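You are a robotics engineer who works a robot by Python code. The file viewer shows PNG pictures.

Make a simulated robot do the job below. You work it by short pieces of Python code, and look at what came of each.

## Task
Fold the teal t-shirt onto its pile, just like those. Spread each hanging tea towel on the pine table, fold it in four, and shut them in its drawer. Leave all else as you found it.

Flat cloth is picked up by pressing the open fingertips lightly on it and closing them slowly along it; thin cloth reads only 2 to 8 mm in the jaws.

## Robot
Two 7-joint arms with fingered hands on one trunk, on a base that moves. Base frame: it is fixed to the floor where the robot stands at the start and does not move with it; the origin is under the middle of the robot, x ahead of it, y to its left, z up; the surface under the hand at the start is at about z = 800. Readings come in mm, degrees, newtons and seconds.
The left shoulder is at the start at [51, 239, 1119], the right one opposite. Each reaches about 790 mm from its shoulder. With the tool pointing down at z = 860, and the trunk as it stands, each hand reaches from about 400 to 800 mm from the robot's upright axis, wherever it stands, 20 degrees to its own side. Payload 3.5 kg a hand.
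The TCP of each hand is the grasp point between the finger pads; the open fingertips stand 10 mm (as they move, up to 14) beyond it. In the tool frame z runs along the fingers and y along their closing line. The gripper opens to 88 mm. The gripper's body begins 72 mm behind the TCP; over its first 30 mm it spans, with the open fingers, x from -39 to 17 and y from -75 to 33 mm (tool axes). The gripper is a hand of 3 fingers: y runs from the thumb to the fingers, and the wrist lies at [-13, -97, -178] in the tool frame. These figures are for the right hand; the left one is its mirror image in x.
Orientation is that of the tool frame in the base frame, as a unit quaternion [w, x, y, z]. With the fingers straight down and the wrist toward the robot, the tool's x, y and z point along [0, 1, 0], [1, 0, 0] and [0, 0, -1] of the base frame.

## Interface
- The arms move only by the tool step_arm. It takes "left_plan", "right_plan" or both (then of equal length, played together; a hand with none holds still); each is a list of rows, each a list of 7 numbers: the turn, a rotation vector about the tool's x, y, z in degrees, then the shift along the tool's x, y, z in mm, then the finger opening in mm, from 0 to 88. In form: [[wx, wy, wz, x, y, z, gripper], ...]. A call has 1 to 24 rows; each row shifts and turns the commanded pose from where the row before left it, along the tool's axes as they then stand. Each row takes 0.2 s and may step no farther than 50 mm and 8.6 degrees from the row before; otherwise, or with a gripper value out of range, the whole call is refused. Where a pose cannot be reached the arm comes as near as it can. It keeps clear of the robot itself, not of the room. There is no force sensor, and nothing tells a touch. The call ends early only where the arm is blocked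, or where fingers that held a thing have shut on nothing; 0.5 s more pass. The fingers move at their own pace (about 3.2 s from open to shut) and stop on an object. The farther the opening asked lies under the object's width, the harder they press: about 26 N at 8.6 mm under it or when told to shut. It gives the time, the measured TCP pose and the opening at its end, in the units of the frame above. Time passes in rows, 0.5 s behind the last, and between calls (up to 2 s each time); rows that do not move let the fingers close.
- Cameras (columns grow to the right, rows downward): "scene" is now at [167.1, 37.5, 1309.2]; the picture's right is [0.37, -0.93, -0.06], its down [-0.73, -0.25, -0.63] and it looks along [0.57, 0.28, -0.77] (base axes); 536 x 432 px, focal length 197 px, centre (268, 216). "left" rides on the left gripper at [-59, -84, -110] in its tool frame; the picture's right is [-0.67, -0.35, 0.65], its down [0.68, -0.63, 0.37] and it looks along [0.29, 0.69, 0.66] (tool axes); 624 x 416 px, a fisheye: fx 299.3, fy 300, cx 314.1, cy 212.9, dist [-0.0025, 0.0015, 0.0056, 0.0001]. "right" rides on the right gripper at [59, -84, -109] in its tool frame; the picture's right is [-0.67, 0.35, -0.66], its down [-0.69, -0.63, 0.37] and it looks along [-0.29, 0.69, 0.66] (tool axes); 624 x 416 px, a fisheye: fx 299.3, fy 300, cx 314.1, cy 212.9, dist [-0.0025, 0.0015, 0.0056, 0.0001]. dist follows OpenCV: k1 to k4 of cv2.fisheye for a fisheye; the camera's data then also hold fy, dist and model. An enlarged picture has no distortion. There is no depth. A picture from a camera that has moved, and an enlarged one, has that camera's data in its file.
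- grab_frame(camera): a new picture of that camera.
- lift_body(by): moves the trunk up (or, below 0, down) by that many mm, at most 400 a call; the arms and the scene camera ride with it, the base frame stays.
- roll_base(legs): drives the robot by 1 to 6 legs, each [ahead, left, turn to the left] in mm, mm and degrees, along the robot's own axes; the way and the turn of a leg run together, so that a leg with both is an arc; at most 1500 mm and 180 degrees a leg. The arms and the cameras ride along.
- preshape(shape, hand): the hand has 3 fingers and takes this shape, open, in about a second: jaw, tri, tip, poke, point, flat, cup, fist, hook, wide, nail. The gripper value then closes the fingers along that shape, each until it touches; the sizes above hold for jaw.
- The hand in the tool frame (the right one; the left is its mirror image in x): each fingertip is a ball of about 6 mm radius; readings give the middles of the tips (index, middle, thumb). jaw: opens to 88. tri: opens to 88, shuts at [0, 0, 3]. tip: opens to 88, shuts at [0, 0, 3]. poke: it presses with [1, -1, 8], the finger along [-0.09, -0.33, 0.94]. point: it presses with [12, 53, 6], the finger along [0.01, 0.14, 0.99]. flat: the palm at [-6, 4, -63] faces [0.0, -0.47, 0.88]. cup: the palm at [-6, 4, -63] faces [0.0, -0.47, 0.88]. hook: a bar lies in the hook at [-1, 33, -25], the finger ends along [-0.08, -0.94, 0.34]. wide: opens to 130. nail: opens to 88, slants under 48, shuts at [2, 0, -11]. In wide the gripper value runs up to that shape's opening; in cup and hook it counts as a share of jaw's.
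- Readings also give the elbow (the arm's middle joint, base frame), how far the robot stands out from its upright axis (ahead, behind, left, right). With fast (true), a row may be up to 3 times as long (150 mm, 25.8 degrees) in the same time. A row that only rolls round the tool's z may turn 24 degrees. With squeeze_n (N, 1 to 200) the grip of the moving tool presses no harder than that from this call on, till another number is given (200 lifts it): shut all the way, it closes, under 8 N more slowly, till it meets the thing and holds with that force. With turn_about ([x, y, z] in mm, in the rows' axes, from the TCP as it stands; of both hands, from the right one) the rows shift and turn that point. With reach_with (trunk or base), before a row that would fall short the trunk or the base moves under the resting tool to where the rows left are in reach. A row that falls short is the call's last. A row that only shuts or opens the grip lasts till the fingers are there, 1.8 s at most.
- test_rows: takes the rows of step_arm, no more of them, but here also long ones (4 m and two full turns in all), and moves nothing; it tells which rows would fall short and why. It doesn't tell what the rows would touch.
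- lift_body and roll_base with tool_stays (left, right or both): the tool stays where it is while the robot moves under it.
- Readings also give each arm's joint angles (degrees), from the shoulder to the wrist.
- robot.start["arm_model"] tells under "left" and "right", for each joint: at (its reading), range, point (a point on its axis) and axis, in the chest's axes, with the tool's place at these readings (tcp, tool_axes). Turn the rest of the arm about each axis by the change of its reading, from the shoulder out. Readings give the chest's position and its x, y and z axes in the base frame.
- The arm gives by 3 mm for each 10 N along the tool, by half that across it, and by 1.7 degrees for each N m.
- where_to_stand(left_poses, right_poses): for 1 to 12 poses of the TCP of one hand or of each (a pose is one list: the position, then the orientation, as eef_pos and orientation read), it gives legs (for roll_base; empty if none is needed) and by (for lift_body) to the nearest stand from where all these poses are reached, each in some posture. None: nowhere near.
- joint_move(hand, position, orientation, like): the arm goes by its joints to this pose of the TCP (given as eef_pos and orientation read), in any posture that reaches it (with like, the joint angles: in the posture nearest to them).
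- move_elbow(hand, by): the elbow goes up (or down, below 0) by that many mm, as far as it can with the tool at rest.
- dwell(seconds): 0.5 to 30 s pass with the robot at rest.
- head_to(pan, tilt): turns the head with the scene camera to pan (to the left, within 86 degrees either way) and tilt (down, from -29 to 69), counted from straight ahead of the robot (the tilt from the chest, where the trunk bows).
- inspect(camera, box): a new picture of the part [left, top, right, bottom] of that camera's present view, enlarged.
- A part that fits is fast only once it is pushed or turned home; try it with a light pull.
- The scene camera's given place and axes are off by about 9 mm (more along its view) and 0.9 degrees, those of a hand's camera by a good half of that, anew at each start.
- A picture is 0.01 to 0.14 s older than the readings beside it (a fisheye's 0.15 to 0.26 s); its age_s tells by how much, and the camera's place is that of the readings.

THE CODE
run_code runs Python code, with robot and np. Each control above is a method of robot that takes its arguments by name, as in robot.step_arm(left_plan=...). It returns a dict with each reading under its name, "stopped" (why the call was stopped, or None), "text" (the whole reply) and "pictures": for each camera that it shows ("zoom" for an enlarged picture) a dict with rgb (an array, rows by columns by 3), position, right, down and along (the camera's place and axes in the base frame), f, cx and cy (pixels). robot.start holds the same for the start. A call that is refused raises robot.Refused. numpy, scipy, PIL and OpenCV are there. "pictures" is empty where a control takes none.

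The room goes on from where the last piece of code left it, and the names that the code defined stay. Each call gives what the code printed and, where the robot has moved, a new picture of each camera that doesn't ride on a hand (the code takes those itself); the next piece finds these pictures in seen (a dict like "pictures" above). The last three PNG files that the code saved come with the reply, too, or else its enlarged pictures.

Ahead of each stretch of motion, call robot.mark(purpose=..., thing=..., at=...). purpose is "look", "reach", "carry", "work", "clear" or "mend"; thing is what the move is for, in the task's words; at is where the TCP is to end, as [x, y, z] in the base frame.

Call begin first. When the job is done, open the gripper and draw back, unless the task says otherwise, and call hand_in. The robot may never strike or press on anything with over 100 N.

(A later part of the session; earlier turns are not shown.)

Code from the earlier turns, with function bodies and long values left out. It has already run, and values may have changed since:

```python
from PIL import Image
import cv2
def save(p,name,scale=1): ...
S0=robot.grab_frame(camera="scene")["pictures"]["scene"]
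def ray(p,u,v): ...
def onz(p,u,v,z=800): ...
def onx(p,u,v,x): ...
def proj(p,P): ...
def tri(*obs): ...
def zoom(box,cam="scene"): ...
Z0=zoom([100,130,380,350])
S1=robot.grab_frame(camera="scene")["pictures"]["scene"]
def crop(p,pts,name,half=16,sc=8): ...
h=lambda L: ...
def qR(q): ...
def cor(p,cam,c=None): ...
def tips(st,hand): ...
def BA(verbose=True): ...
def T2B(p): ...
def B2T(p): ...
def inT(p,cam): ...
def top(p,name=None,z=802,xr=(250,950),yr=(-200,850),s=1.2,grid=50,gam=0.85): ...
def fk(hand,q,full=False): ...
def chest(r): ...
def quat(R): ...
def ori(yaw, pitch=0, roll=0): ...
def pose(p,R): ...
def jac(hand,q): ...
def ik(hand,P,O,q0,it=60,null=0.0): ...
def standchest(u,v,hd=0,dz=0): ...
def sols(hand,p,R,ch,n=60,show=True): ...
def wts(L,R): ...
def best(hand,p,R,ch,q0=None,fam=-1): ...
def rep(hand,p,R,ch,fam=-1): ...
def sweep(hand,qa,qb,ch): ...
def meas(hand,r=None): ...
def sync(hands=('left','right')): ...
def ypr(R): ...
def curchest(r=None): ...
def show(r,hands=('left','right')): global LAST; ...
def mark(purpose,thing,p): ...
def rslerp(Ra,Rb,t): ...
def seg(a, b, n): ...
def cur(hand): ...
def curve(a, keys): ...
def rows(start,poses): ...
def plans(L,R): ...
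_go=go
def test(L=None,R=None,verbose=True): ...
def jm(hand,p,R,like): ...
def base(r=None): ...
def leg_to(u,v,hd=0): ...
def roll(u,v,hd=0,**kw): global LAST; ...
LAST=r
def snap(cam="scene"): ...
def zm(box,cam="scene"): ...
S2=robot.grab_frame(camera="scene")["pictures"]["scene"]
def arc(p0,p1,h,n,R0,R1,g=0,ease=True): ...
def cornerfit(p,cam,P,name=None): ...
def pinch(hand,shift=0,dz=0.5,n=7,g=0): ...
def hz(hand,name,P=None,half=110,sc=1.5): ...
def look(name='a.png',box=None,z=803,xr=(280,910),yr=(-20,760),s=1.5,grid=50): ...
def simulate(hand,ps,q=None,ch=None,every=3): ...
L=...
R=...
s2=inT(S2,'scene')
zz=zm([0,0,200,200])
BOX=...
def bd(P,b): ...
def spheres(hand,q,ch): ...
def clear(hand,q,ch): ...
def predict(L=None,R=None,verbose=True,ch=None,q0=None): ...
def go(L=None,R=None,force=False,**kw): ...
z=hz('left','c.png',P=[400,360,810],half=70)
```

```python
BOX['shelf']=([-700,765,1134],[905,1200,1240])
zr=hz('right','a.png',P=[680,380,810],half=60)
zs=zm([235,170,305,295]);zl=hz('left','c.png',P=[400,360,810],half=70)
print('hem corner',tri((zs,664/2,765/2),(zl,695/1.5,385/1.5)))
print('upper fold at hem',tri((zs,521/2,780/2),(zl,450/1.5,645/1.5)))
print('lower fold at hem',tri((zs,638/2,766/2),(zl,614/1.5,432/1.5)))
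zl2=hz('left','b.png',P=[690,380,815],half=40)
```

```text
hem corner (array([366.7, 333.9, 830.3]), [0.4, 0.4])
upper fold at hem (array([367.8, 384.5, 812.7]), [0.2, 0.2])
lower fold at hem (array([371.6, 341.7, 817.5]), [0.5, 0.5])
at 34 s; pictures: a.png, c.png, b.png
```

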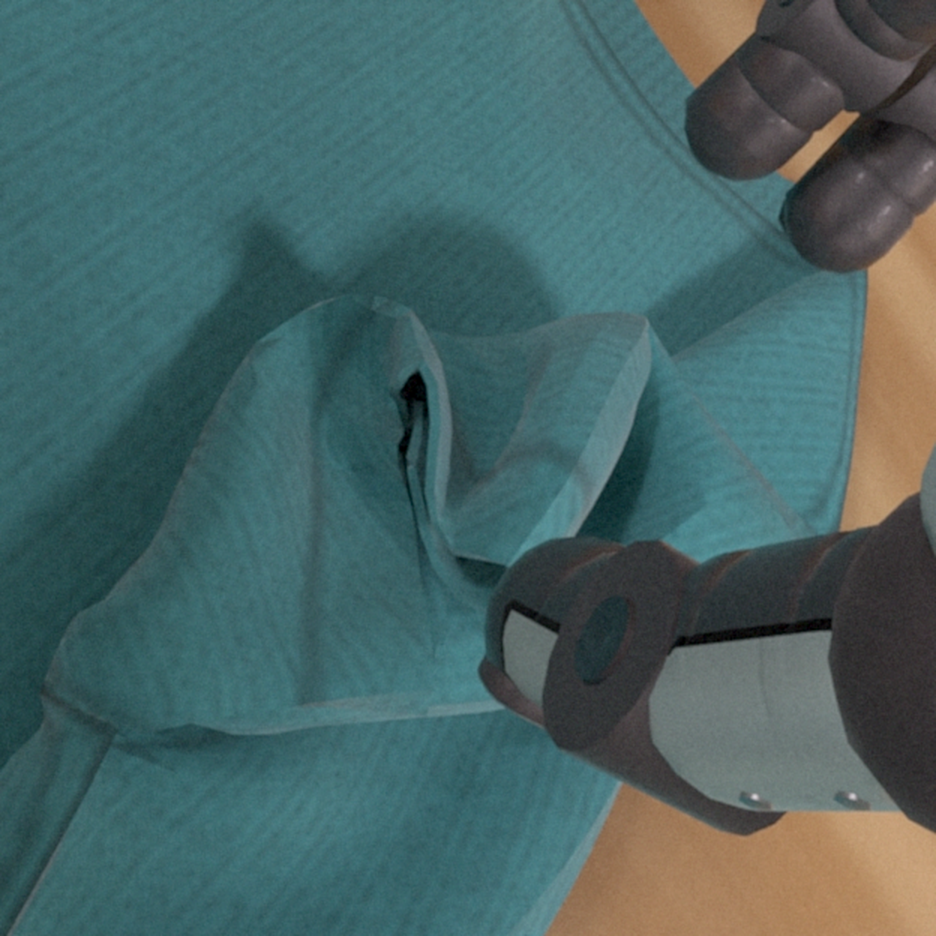

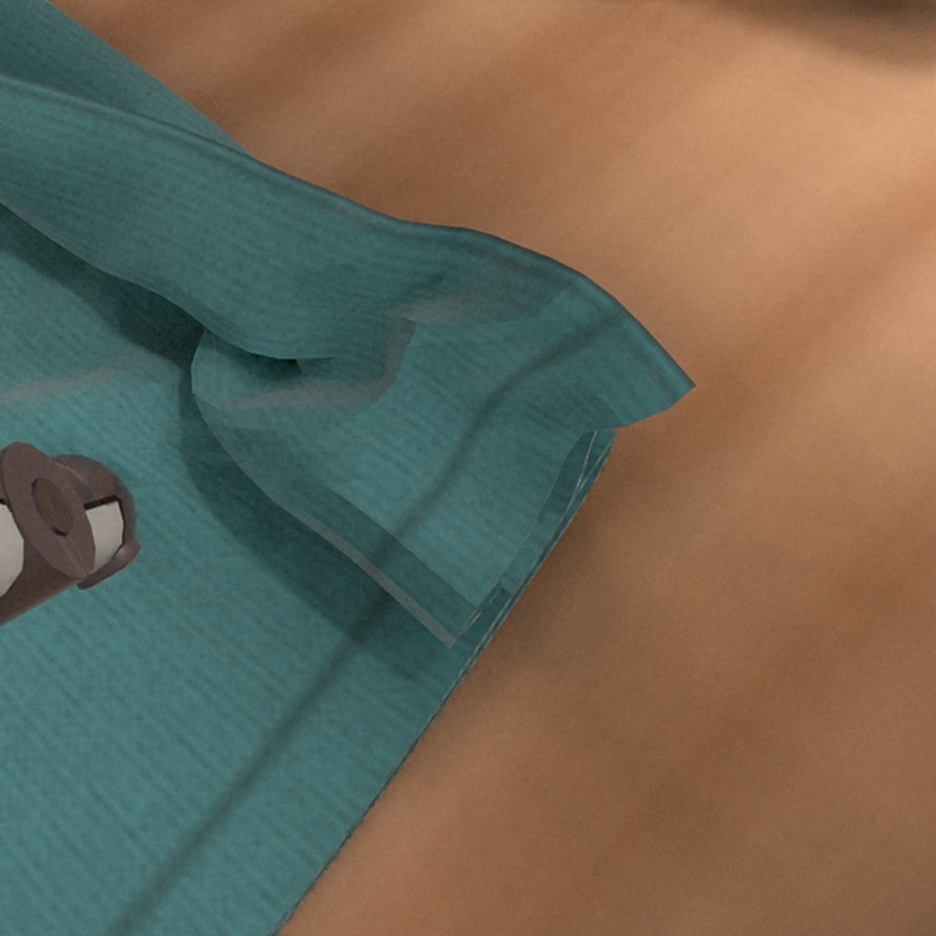

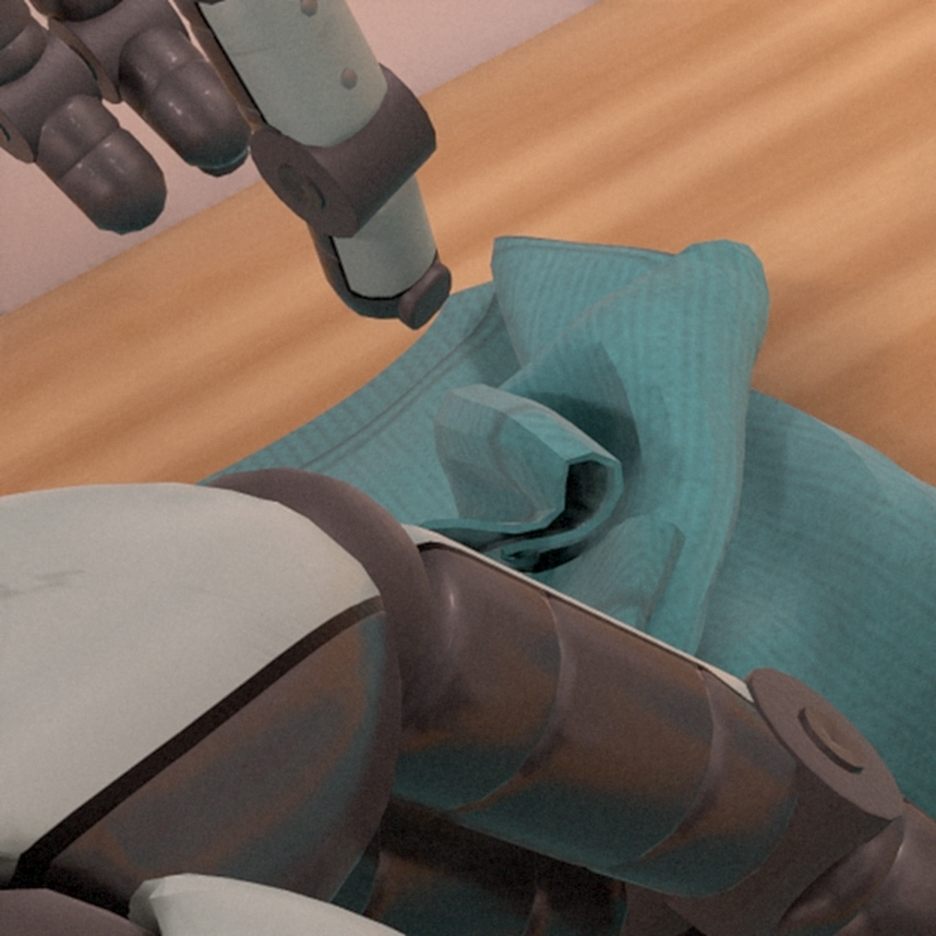

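```python
print('fin near',tri((zr,515/1.5,562/1.5),(zl2,585/1.5,458/1.5),(zs,533/2,177/2)))
print('fin far',tri((zr,640/1.5,320/1.5),(zl2,465/1.5,388/1.5)))
print('armpit',tri((zr,50/1.5,695/1.5),(zs,487/2,268/2)))
print('bulge',tri((zl2,740/1.5,245/1.5),(zs,632/2,100/2)))
print('hem edge',tri((zs,652/2,665/2),(zl,590/1.5,277/1.5)))
L=curve(cur('left'),[(4,[490,400,880],ori(-20,0,-20),40),(5,[600,405,900],ori(-40,0,-5),40),(5,[665,385,885],ori(-60,0,0),40)])
R=curve(cur('right'),[(4,[590,270,925],ori(30,0,0),40),(5,[450,235,925],ori(55,5,0),40),(5,[385,325,875],ori(75,10,0),40)])
predict(L,R);test(L,R)
for i,q_ in enumerate(predict.Q['left']): print(i,clear('left',q_,curchest()),end=' ')
```

```text
fin near (array([644.3, 377.7, 839.1]), [1.6, 1.9, 1.5])
fin far (array([695.5, 379.4, 832.6]), [2.4, 2.4])
armpit (array([608.9, 400.7, 811.1]), [1.0, 1.0])
bulge (array([699.7, 325.6, 831.4]), [3.0, 3.0])
hem edge (array([388.1, 339.4, 851.8]), [7.0, 7.0])
left end q [90, 32, -75, 63, 110, -55, 0] elbow [ 421.  673. 1097.] ik err 0.0 max dq 11 clear {'shelf': (-51, 'upper', 6)}
right end q [62, 68, -67, 138, 73, -45, 25] elbow [ 305.  -79. 1067.] ik err 0.0 max dq 9 clear {}
arm-arm 83 ('palm', 'cam', 0)
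left rows 14 max step 24.5 max turn 5.0
right rows 14 max step 45.0 max turn 5.1
every row is in reach
0 (-15, 'upper', 'shelf') 1 (-16, 'upper', 'shelf') 2 (-22, 'upper', 'shelf') 3 (-26, 'upper', 'shelf') 4 (-32, 'upper', 'shelf') 5 (-44, 'upper', 'shelf') 6 (-51, 'upper', 'shelf') 7 (-46, 'upper', 'shelf') 8 (-35, 'upper', 'shelf') 9 (-26, 'upper', 'shelf') 10 (-15, 'upper', 'shelf') 11 (0, 'upper', 'shelf') 12 (16, 'upper', 'shelf') 13 (35, 'upper', 'shelf')
at 34 s; pictures: scene
```

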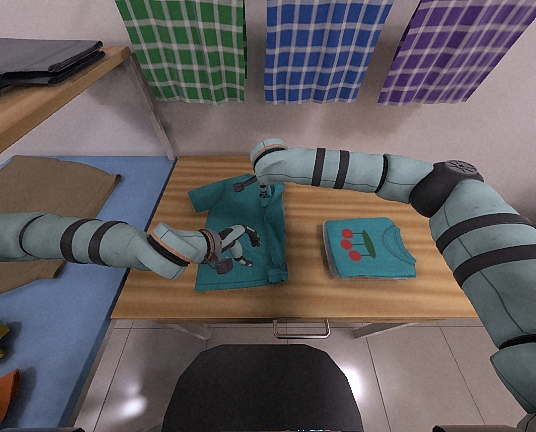

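```python
def swivel(hand,q,dz,ch=None):
    c,C=ch or curchest();P,O=fk(hand,q);q=np.array(q,float);z0=(C@fk(hand,q,True)[2][3])[2]
    for k in range(400):
        p,o,J,pts=jac(hand,q);z=(C@pts[3])[2]
        if (z-z0-dz)*np.sign(dz)>=0: break
        n=np.linalg.svd(J)[2][-1]
        if ((C@fk(hand,q+n*0.5,True)[2][3])[2]-z)*dz<0: n=-n
        q,e,_=ik(hand,P,O,q+n*1.5,it=4)
    return q
for dz in (-100,-150):
    q1=swivel('left',LAST['left_joint angles'],dz);print(dz,q1.round(),clear('left',q1,curchest()))
    a=cur('left');L=curve(a,[(4,[490,395,875],ori(-22,0,-18),40),(5,[600,385,885],ori(-45,0,-5),40),(5,[660,380,875],ori(-70,0,0),40)])
    L+=curve(L[-1],[(3,[660,380,826],ori(-70),0),(6,[680,470,830],ori(-70,25),0),(4,[670,560,880],ori(-60,10),40),(4,[680,650,812],ori(-55,0),40),(6,[680,500,900],ori(-55,-10),0),(6,[680,350,825],ori(-55,-25),0)])
    predict(L,None,q0={'left':q1})
```

```text
-100 [ 46.  49. -49. 140.  59. -84. 106.] (35, 'upper', 'shelf')
left end q [94, 2, -74, 17, 111, -76, -1] elbow [ 401.  515. 1078.] ik err 24.9 max dq 15 clear {'table': (66, 'palm', 22), 'shelf': (14, 'upper', 34)}
-150 [ 38.  40. -40. 139.  62. -93.  99.] (23, 'upper', 'blue')
left end q [93, 1, -67, 17, 105, -77, -1] elbow [ 400.  514. 1076.] ik err 24.9 max dq 15 clear {'table': (55, 'upper', 0), 'shelf': (30, 'upper', 33), 'blue': (28, 'upper', 0)}
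at 34 s; pictures: none, as the robot has not moved
```

```python
pl=snap('left');im=np.clip(255*(pl['rgb']/255.)**0.6,0,255).astype(np.uint8);im=cv2.resize(im,None,fx=2,fy=2,interpolation=cv2.INTER_CUBIC)
ps=snap()
for zz_,col in ((300,(255,0,0)),(400,(0,255,0)),(500,(0,0,255)),(600,(255,255,0))):
    P=np.array([onz(ps,u,v,zz_) for u,v in [(163,425),(176,380),(196,354),(218,345),(305,345),(326,353),(347,380),(362,425)]]);print(zz_,P[:,:2].round().tolist())
    cv2.polylines(im,[(proj(pl,P)*2).astype(np.int32)],False,col,1)
Image.fromarray(im).save('a.png')
```

```text
300 [[29.0, 757.0], [153.0, 745.0], [237.0, 684.0], [268.0, 596.0], [267.0, 221.0], [239.0, 135.0], [151.0, 68.0], [26.0, 44.0]]
400 [[47.0, 720.0], [158.0, 709.0], [234.0, 655.0], [262.0, 576.0], [261.0, 238.0], [235.0, 160.0], [156.0, 99.0], [44.0, 78.0]]
500 [[64.0, 684.0], [163.0, 674.0], [231.0, 625.0], [256.0, 555.0], [255.0, 254.0], [232.0, 185.0], [161.0, 131.0], [61.0, 112.0]]
600 [[81.0, 648.0], [168.0, 639.0], [227.0, 596.0], [249.0, 535.0], [249.0, 271.0], [229.0, 210.0], [166.0, 163.0], [79.0, 146.0]]
at 34 s; pictures: a.png
```

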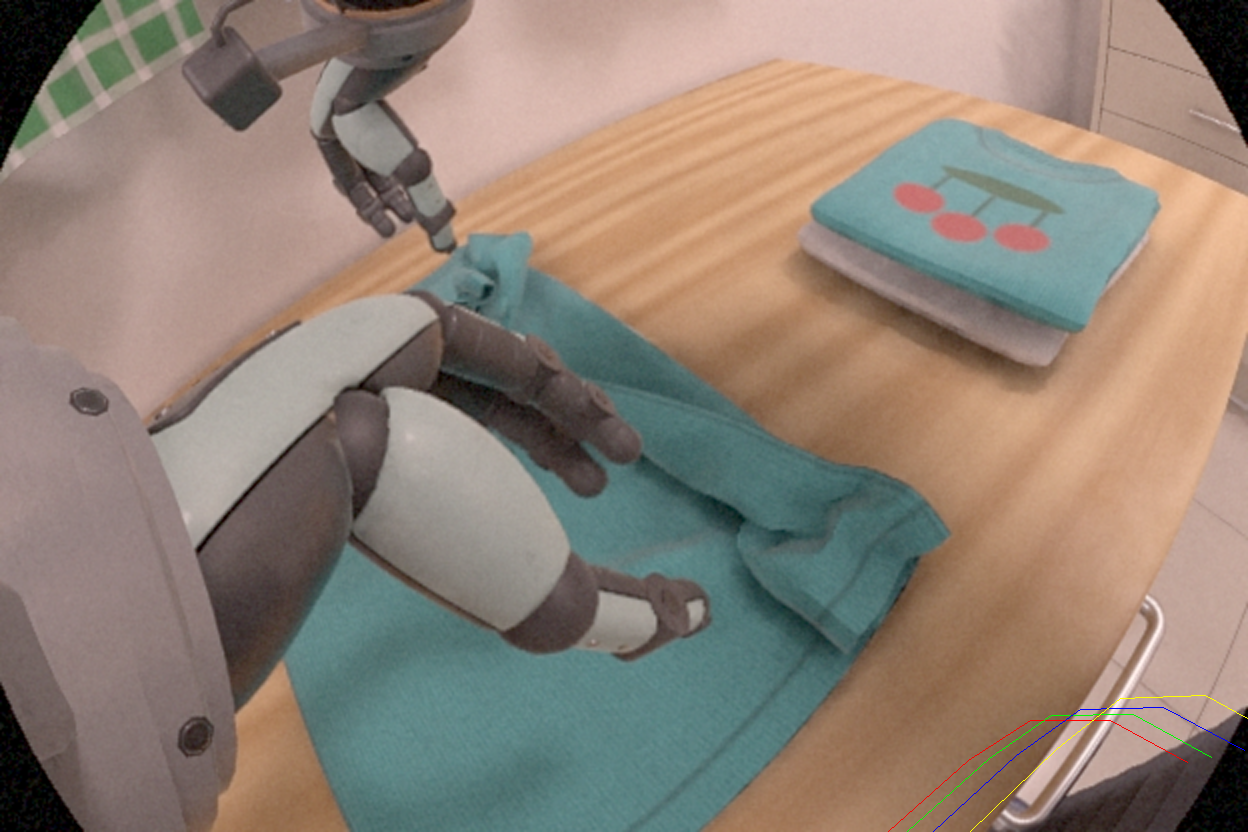

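```python
pl=snap('left');im=np.clip(255*(pl['rgb']/255.)**0.6,0,255).astype(np.uint8);im=cv2.resize(im,None,fx=4,fy=4,interpolation=cv2.INTER_CUBIC)
ps=snap();print('cams',pl['position'].round(),ps['position'].round(),'base',base().round(1))
for zz_,col in ((600,(255,255,0)),(700,(255,0,0)),(780,(0,255,0)),(860,(0,0,255)),(940,(255,0,255))):
    P=np.array([onz(ps,u,v,zz_) for u,v in [(163,425),(176,380),(196,354),(218,345),(305,345),(326,353),(347,380),(362,425)]]);print(zz_,P[:,:2].round().tolist())
    cv2.polylines(im,[(proj(pl,P)*4).astype(np.int32)],False,col,2)
Image.fromarray(im[1000:,1600:]).save('a.png')
z=zm([140,300,400,432]);z['rgb']=np.clip(255*(z['rgb']/255.)**0.5,0,255).astype(np.uint8);save(z,'b.png',1.5)
z=zm([470,300,624,416],'left');z['rgb']=np.clip(255*(z['rgb']/255.)**0.5,0,255).astype(np.uint8);save(z,'c.png',1.2)
show(LAST)
```

```text
cams [ 329.  446. 1008.] [ 204.  388. 1314.] base [ 35.5 392.   -0.2]
600 [[81.0, 648.0], [168.0, 639.0], [227.0, 596.0], [249.0, 535.0], [249.0, 271.0], [229.0, 210.0], [166.0, 163.0], [79.0, 146.0]]
700 [[98.0, 611.0], [173.0, 604.0], [224.0, 567.0], [243.0, 514.0], [242.0, 287.0], [225.0, 235.0], [172.0, 194.0], [96.0, 180.0]]
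780 [[112.0, 582.0], [177.0, 576.0], [221.0, 544.0], [238.0, 498.0], [237.0, 300.0], [222.0, 255.0], [176.0, 219.0], [110.0, 207.0]]
860 [[126.0, 553.0], [181.0, 548.0], [219.0, 521.0], [233.0, 481.0], [232.0, 313.0], [220.0, 275.0], [180.0, 245.0], [124.0, 234.0]]
940 [[140.0, 524.0], [185.0, 520.0], [216.0, 497.0], [228.0, 465.0], [227.0, 327.0], [217.0, 295.0], [184.0, 270.0], [139.0, 261.0]]
t 34.0 stopped stopped in row 13 (left hand): the arm was blocked; the commanded pose is now the measured one | base [ 35. 392.] -0.2 chest [  64.  394. 1120.] tilt 10.2
  left [413.5 419.8 885.2] ypr [-14.7   0.2 -29.9] open 38.9 elbow [ 342.  826. 1063.] q [69, 60, -74, 140, 49, -68, 123] ('err', array([0., 0., 0.]))
  right [628.7 402.8 899.1] ypr [13.2  5.7 -4.1] open 39.8 elbow [ 418.  106. 1091.] q [88, 33, -74, 91, 66, -86, 95] ('err', array([0., 0., 0.]))
  >> ["left joints allow a turn about the tool's z of: [150.0, -40.0]", "right joints allow a turn about the tool's z of: [70.0, -110.0]", 'stopped in row 13 (left hand): the arm was blocked; the commanded pose is now the measured one']
at 34 s; pictures: a.png, b.png, c.png
```

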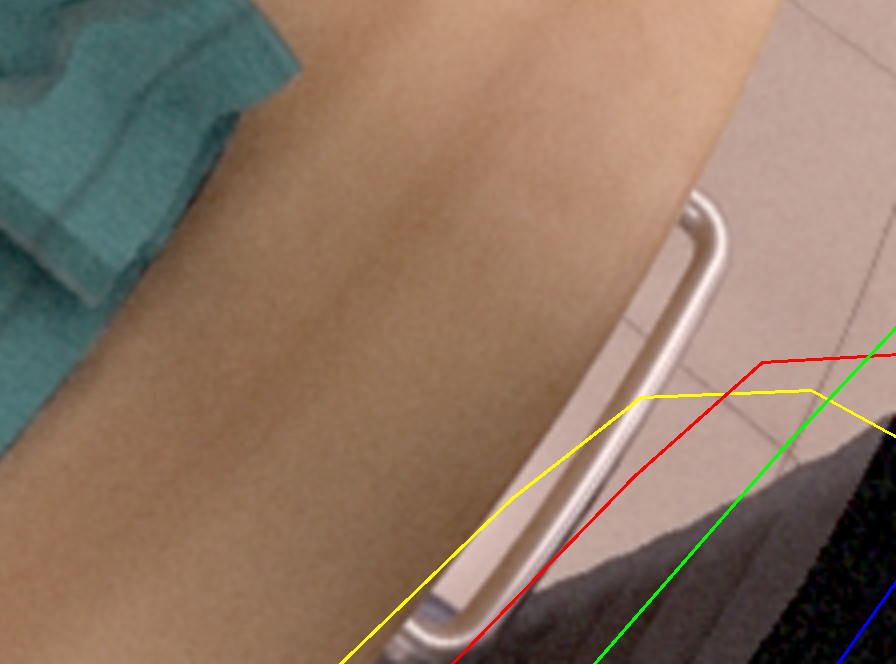

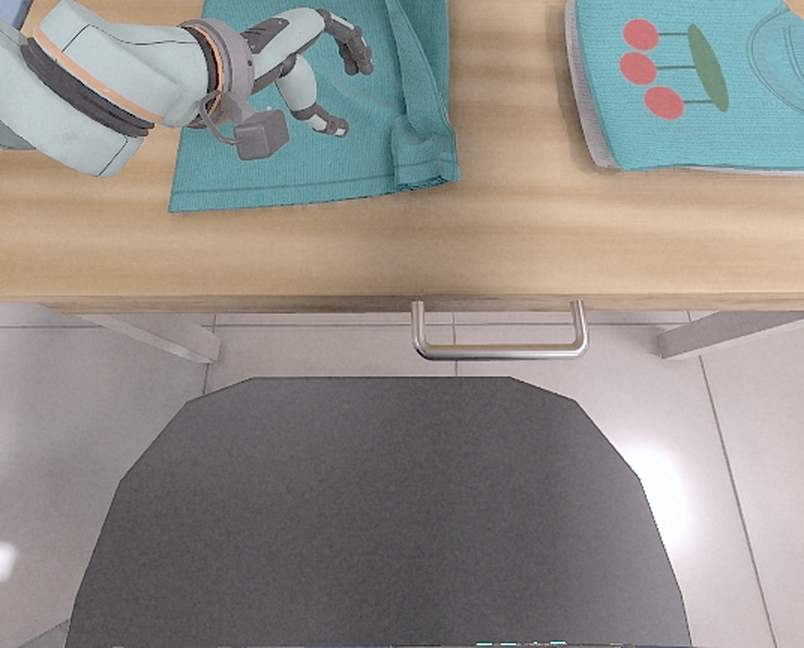

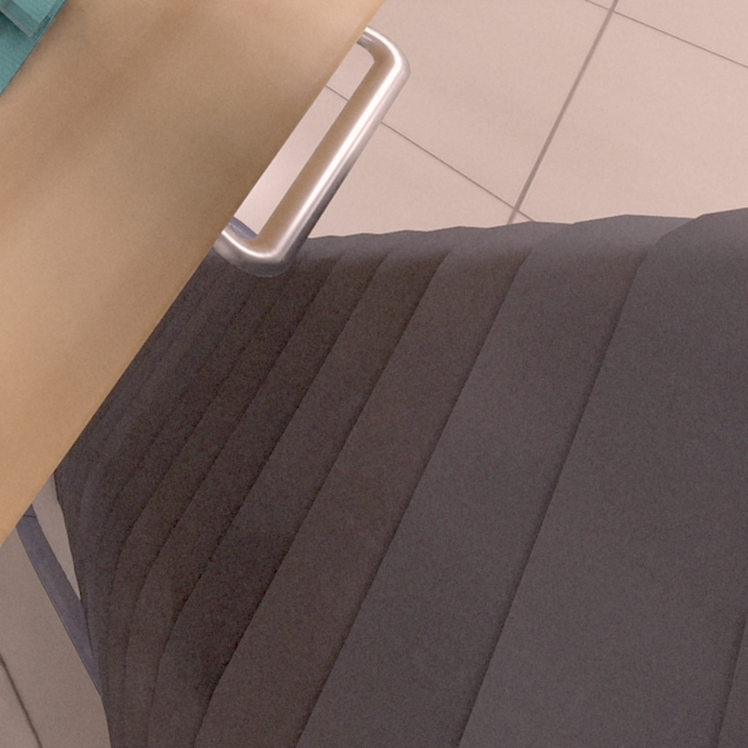

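```python
o,d=ray(z,600/1.2,217/1.2);d2=d[:2]/np.linalg.norm(d[:2]);nrm=np.array([d2[1],-d2[0]])
for zz_ in (860,900,940,980,1020):
    P=np.array([onz(ps,u,v,zz_) for u,v in [(305,345),(326,353),(347,380),(362,425)]]);print(zz_,((P[:,:2]-o[:2])@nrm).round(),P[0].round())
zb_=zm([140,300,400,432])
print('handle right',tri((z,398/1.2,62/1.2),(zb_,580/1.5,350/1.5),(inT(Z0,'scene'),228,341)),'left',tri((z,268/1.2,262/1.2),(zb_,424/1.5,352/1.5),(inT(Z0,'scene'),152,316)))
q1=swivel('left',LAST['left_joint angles'],-130)
def planA():
    L=curve(cur('left'),[(4,[490,395,875],ori(-22,0,-18),40),(5,[600,385,885],ori(-45,0,-5),36),(5,[657,379,870],ori(-68,0,0),30)])
    R=curve(cur('right'),[(4,[590,275,925],ori(30,0,0),40),(5,[460,260,925],ori(55,12,0),36),(5,[382,325,865],ori(78,28,0),30)])
    return L,R
L,R=planA();predict(L,R,q0={'left':q1})
L+=curve(L[-1],[(3,[657,379,826],ori(-68),0),(8,[680,480,830],ori(-68,22),0),(4,[675,540,860],ori(-65,10),30),(4,[690,640,812],ori(-65,0),30),(6,[690,500,900],ori(-60,-5),0),(6,[690,370,825],ori(-50,-10,10),0)])
R+=curve(R[-1],[(3,[380,343,826],ori(78,30),0),(3,[380,325,865],ori(78,5),0),(5,[378,395,826],ori(78,-33),0),(4,[375,470,860],ori(85,-15),30),(4,[370,547,812],ori(90),30),(6,[370,500,850],ori(90,12),0),(6,[370,450,825],ori(90,25),0)])
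predict(L,R,q0={'left':q1})
for hd in ('left','right'): print(np.round(predict.Q[hd][13::4]).astype(int))
```

```text
860 [ 7. -4. 12. 53.] [232. 313. 860.]
900 [12.  3. 17. 54.] [230. 320. 900.]
940 [18.  9. 23. 56.] [227. 327. 940.]
980 [24. 16. 28. 58.] [225. 333. 980.]
1020 [30. 23. 33. 59.] [ 222.  340. 1020.]
handle right (array([260.1, 227.4, 717. ]), [1.3, 2.0, 1.0]) left (array([260. , 358.9, 722.2]), [1.1, 1.5, 0.7])
left end q [75, 22, -45, 60, 96, -77, -6] elbow [ 406.  649. 1022.] ik err 0.0 max dq 10 clear {'shelf': (49, 'upper', 0), 'blue': (46, 'upper', 0)}
right end q [56, 74, -74, 135, 72, -11, -4] elbow [ 272. -102. 1066.] ik err 0.2 max dq 10 clear {'pile': (63, 'palm', 13)}
arm-arm 82 ('palm', 'cam', 0)
left end q [83, 12, -56, 44, 78, -71, 11] elbow [ 410.  586. 1039.] ik err 0.0 max dq 10 clear {'shelf': (31, 'upper', 36), 'blue': (46, 'upper', 0)}
right end q [53, 43, -68, 120, 75, -34, -4] elbow [327.   6. 957.] ik err 0.2 max dq 17 clear {'table': (55, 'palm', 16), 'pile': (24, 'wrist', 16)}
arm-arm 82 ('palm', 'cam', 0)
[[ 75  22 -45  60  96 -77  -6]
 [ 71  21 -44  57  93 -70 -14]
 [ 63  26 -35  60 101 -65 -29]
 [ 58  31 -29  61 109 -68 -38]
 [ 62  40 -32  63 110 -77 -27]
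 [ 65  39 -34  47 110 -83 -35]
 [ 75  36 -41  59 105 -85  -9]
 [ 80  26 -50  57  91 -80   6]]
[[ 56  74 -74 135  72 -11  -4]
 [ 49  66 -66 133  67 -27   6]
 [ 76  53 -75 131  86 -71  38]
 [ 90  28 -84 111 101 -87  48]
 [ 84  23 -76 109  90 -77  40]
 [ 73  18 -75 103  75 -63  26]
 [ 69  28 -70 115  74 -58  23]
 [ 60  37 -67 120  72 -47  12]]
at 34 s; pictures: 132_zoom.png
```

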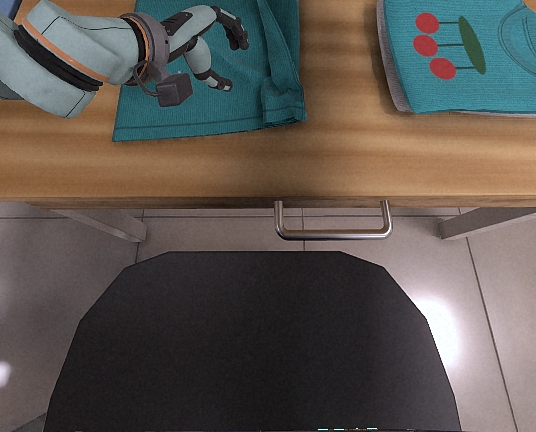

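```python
mark("mend","teal t-shirt",[657,379,870])
r=robot.move_elbow(hand="left",by=-130);show(r);sync()
L,R=planA()
r=go(L,R);sync()
q=look();zl=hz('left','b.png',P=[660,380,830],half=80);zr=hz('right','c.png',P=[380,345,825],half=80)
```

```text
t 35.0 stopped None | base [ 35. 392.] -0.2 chest [  64.  393. 1120.] tilt 10.2
  left [413.  419.5 885.5] ypr [-14.7   0.1 -29.8] open 38.9 elbow [288. 807. 942.] q [43, 46, -45, 139, 60, -87, 104] ('err', array([-0.5, -0.3,  0.3]))
  right [628.3 402.5 899.6] ypr [13.2  5.7 -4. ] open 39.8 elbow [ 418.  106. 1092.] q [88, 33, -74, 91, 66, -86, 95] ('err', array([-0.4, -0.4,  0.5]))
t 38.9 stopped None | base [ 35. 392.] -0.2 chest [  64.  392. 1119.] tilt 10.2
  left [657.8 379.5 870.3] ypr [-68.2  -0.1   0.1] open 30.0 elbow [ 406.  654. 1026.] q [76, 23, -46, 61, 97, -76, -6] ('err', array([0.8, 0.5, 0.3]))
  right [382.1 325.7 863.4] ypr [77.9 28.3  0. ] open 31.2 elbow [ 269. -101. 1065.] q [55, 74, -73, 135, 71, -11, -4] ('err', array([ 0.1,  0.7, -1.6]))
  >> ["left joints allow a turn about the tool's z of: [30.0, -130.0]", "right joints allow a turn about the tool's z of: [30.0, 0.0]"]
at 39 s; pictures: scene, a.png, b.png, c.png
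```

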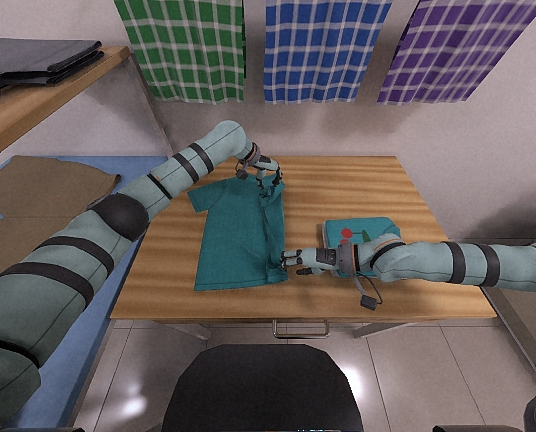

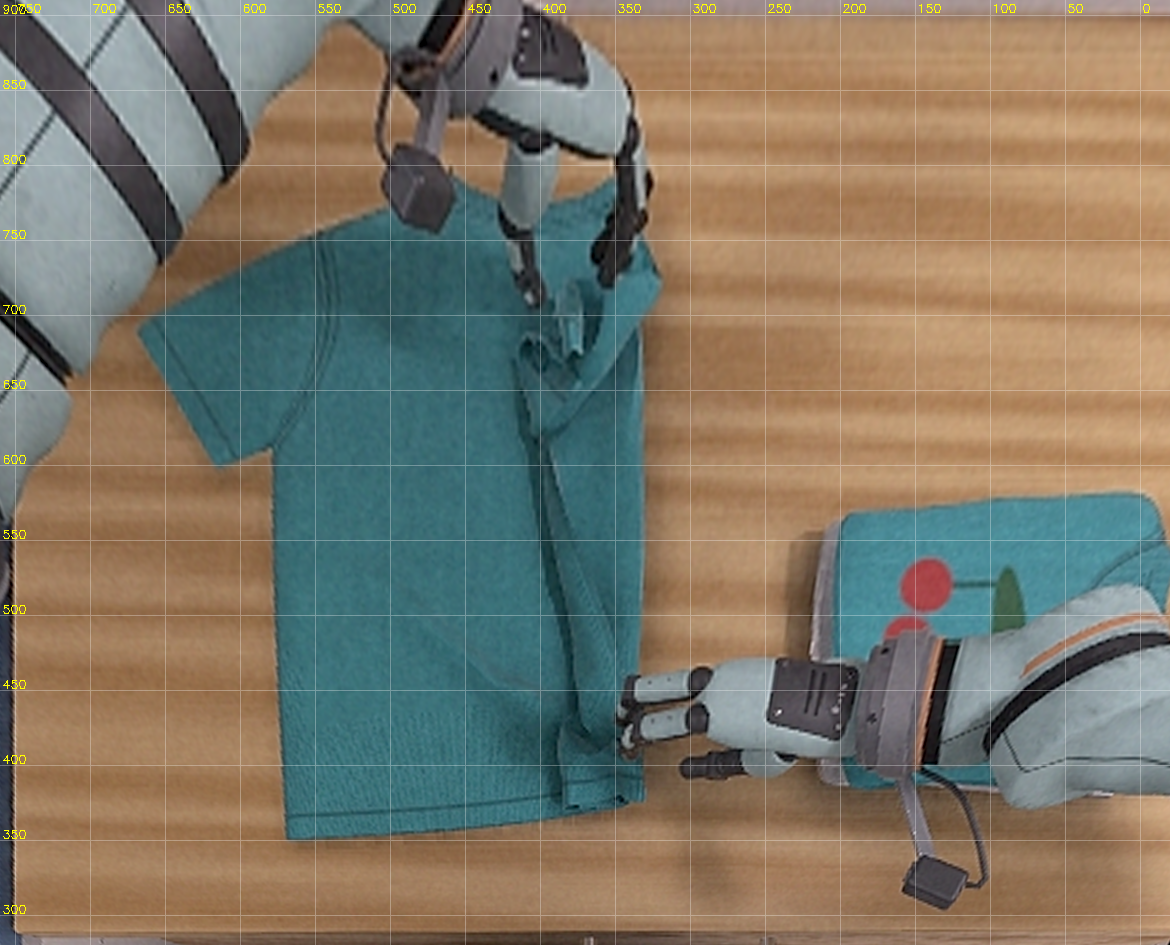

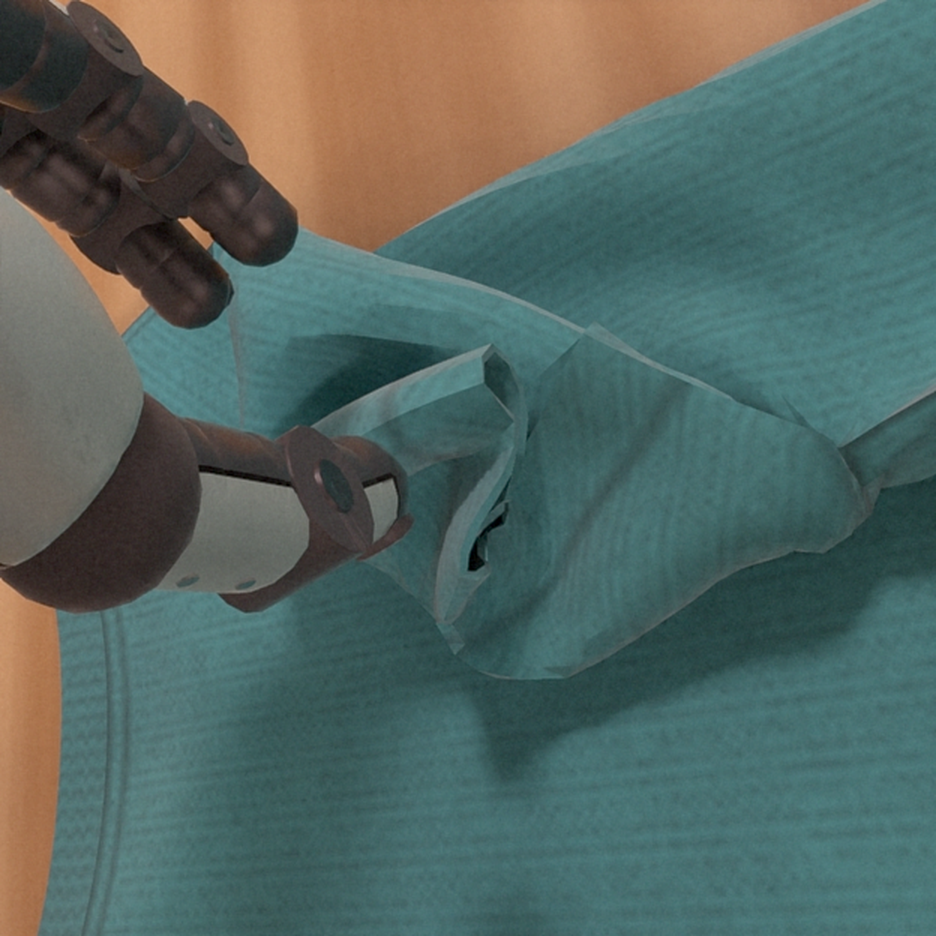

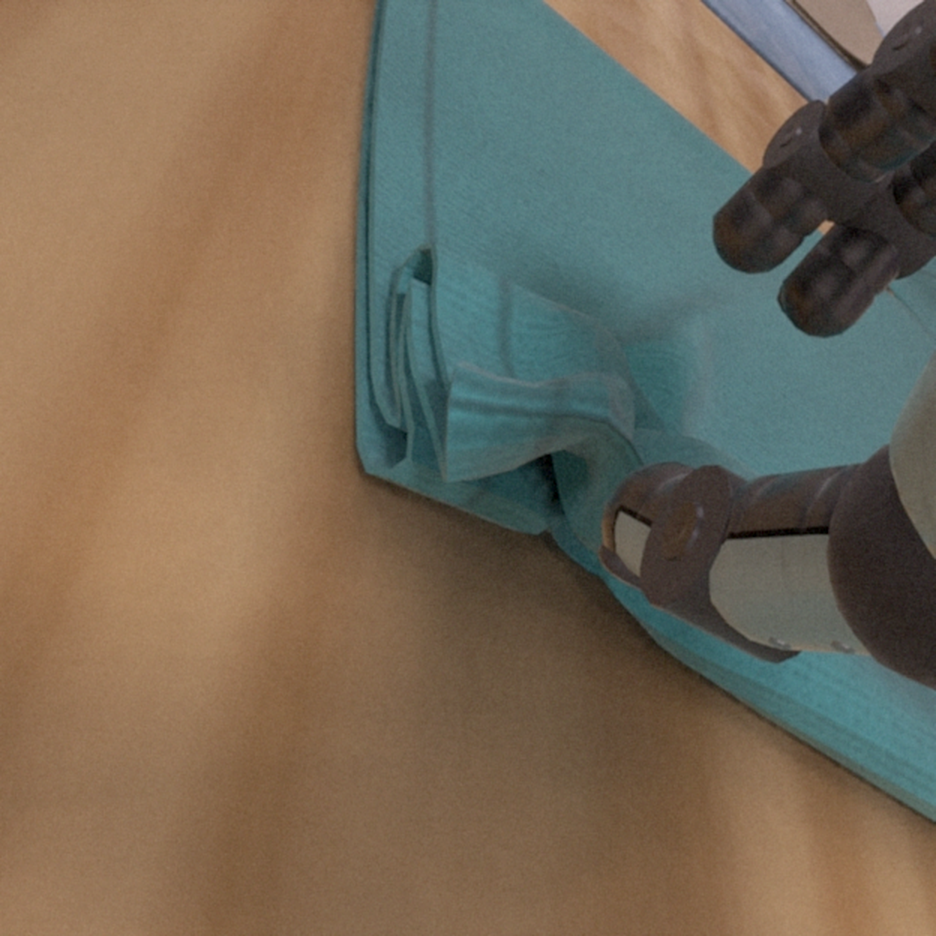

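```python
L=curve(cur('left'),[(5,[660,377,829],ori(-68),26)])
R=curve(cur('right'),[(3,[384,327,828],ori(78,30),28),(2,[385,339,827],ori(78,30),26)])
L+=seg(L[-1],(L[-1][0],L[-1][1],0),5)+[(L[-1][0],L[-1][1],0)]
R+=seg(R[-1],(R[-1][0],R[-1][1],0),5)+[(R[-1][0],R[-1][1],0)]
r=go(L,R)
zl=hz('left','b.png',half=100);zr=hz('right','c.png',half=100)
```

```text
t 42.3 stopped None | base [ 35. 392.] -0.2 chest [  64.  392. 1119.] tilt 10.2
  left [659.7 376.7 829.2] ypr [-67.8   0.3  -0.1] open 4.1 elbow [ 400.  644. 1008.] q [73, 20, -47, 56, 94, -71, -11] ('err', array([-0.3, -0.3,  0.2]))
  right [385.5 339.2 827.2] ypr [78.  30.1  0. ] open 6.2 elbow [ 274.  -89. 1031.] q [51, 68, -75, 129, 68, -8, -9] ('err', array([0.5, 0.2, 0.2]))
  >> ["left joints allow a turn about the tool's z of: [20.0, -120.0]", "right joints allow a turn about the tool's z of: [100.0, 0.0]"]
at 42 s; pictures: scene, b.png, c.png
```

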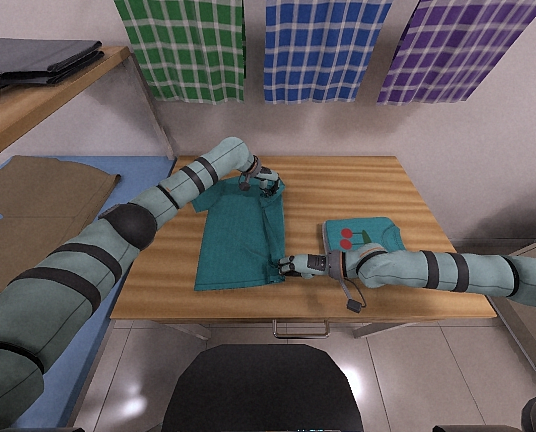

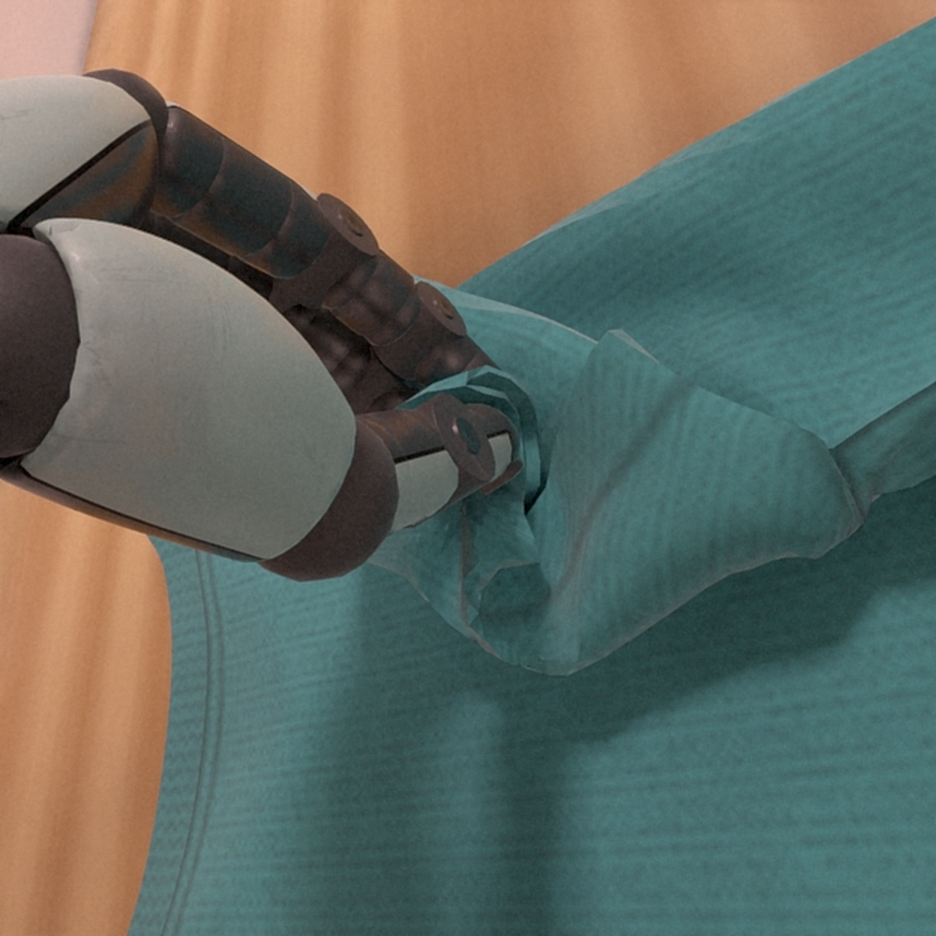

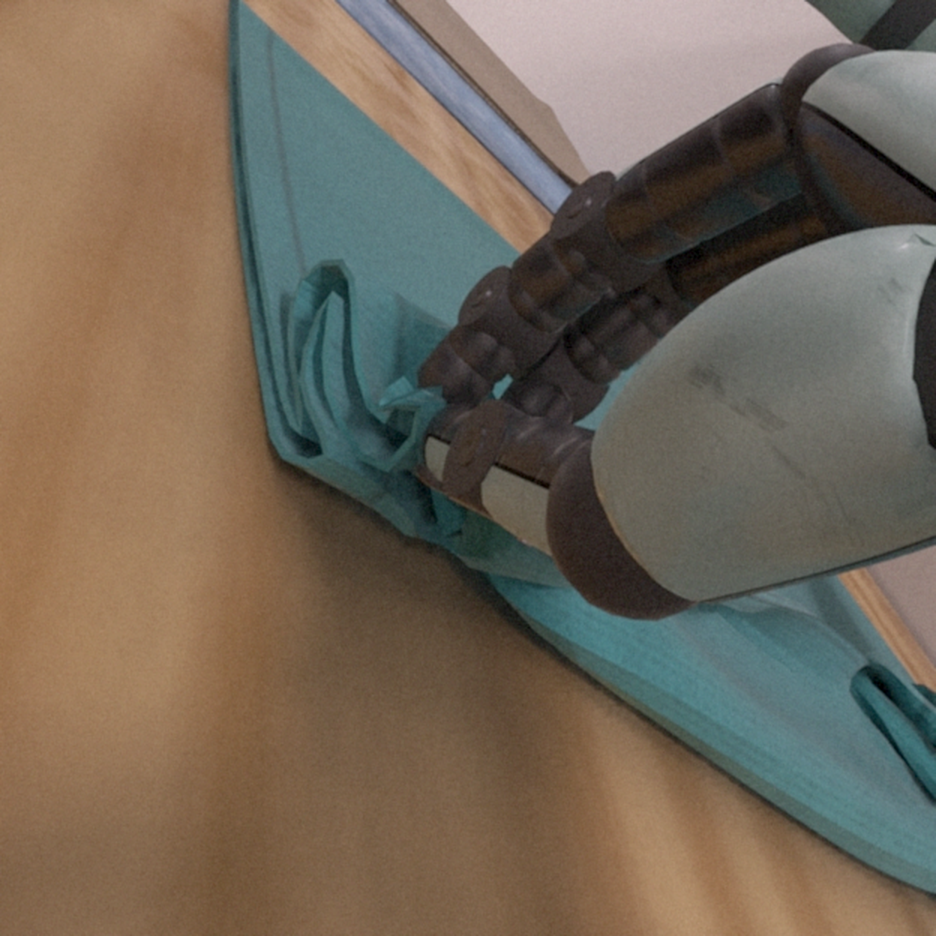

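```python
mark("work","teal t-shirt",[682,478,826])
L=curve(cur('left'),[(6,[676,365,925],ori(-68,0),0),(4,[680,435,890],ori(-68,14),0),(4,[682,474,828],ori(-68,26),0)])
R=curve(cur('right'),[(6,[376,320,868],ori(80,0),0),(4,[373,362,858],ori(82,-18),0),(4,[372,388,826],ori(84,-33),0)])
predict(L,R)
r=go(L,R)
q=look();zl=hz('left','b.png',half=170);zr=hz('right','c.png',half=140)
```

```text
left end q [56, 28, -25, 58, 113, -65, -47] elbow [356. 711. 951.] ik err 0.0 max dq 7 clear {'table': (63, 'palm', 13), 'shelf': (59, 'upper', 9), 'blue': (69, 'upper', 13)}
right end q [94, 29, -90, 113, 104, -85, 45] elbow [ 424.  128. 1106.] ik err 0.0 max dq 10 clear {'pile': (45, 'palm', 0)}
arm-arm 179 ('upper', 'wrist', 13)
t 46.2 stopped None | base [ 35. 392.] -0.2 chest [  64.  393. 1119.] tilt 10.2
  left [681.7 474.  828. ] ypr [-67.7  26.1  -0.2] open 3.1 elbow [352. 713. 947.] q [56, 27, -24, 60, 111, -65, -45] ('err', array([-0.3, -0. ,  0. ]))
  right [372.5 388.9 826.5] ypr [ 83.6 -33.   -0.4] open 0.0 elbow [ 423.  130. 1112.] q [95, 30, -90, 114, 103, -84, 46] ('err', array([0.5, 0.9, 0.5]))
  >> ["left joints allow a turn about the tool's z of: [30.0, -180.0]", "right joints allow a turn about the tool's z of: [80.0, -80.0]"]
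at 46 s; pictures: scene, a.png, b.png, c.png
```

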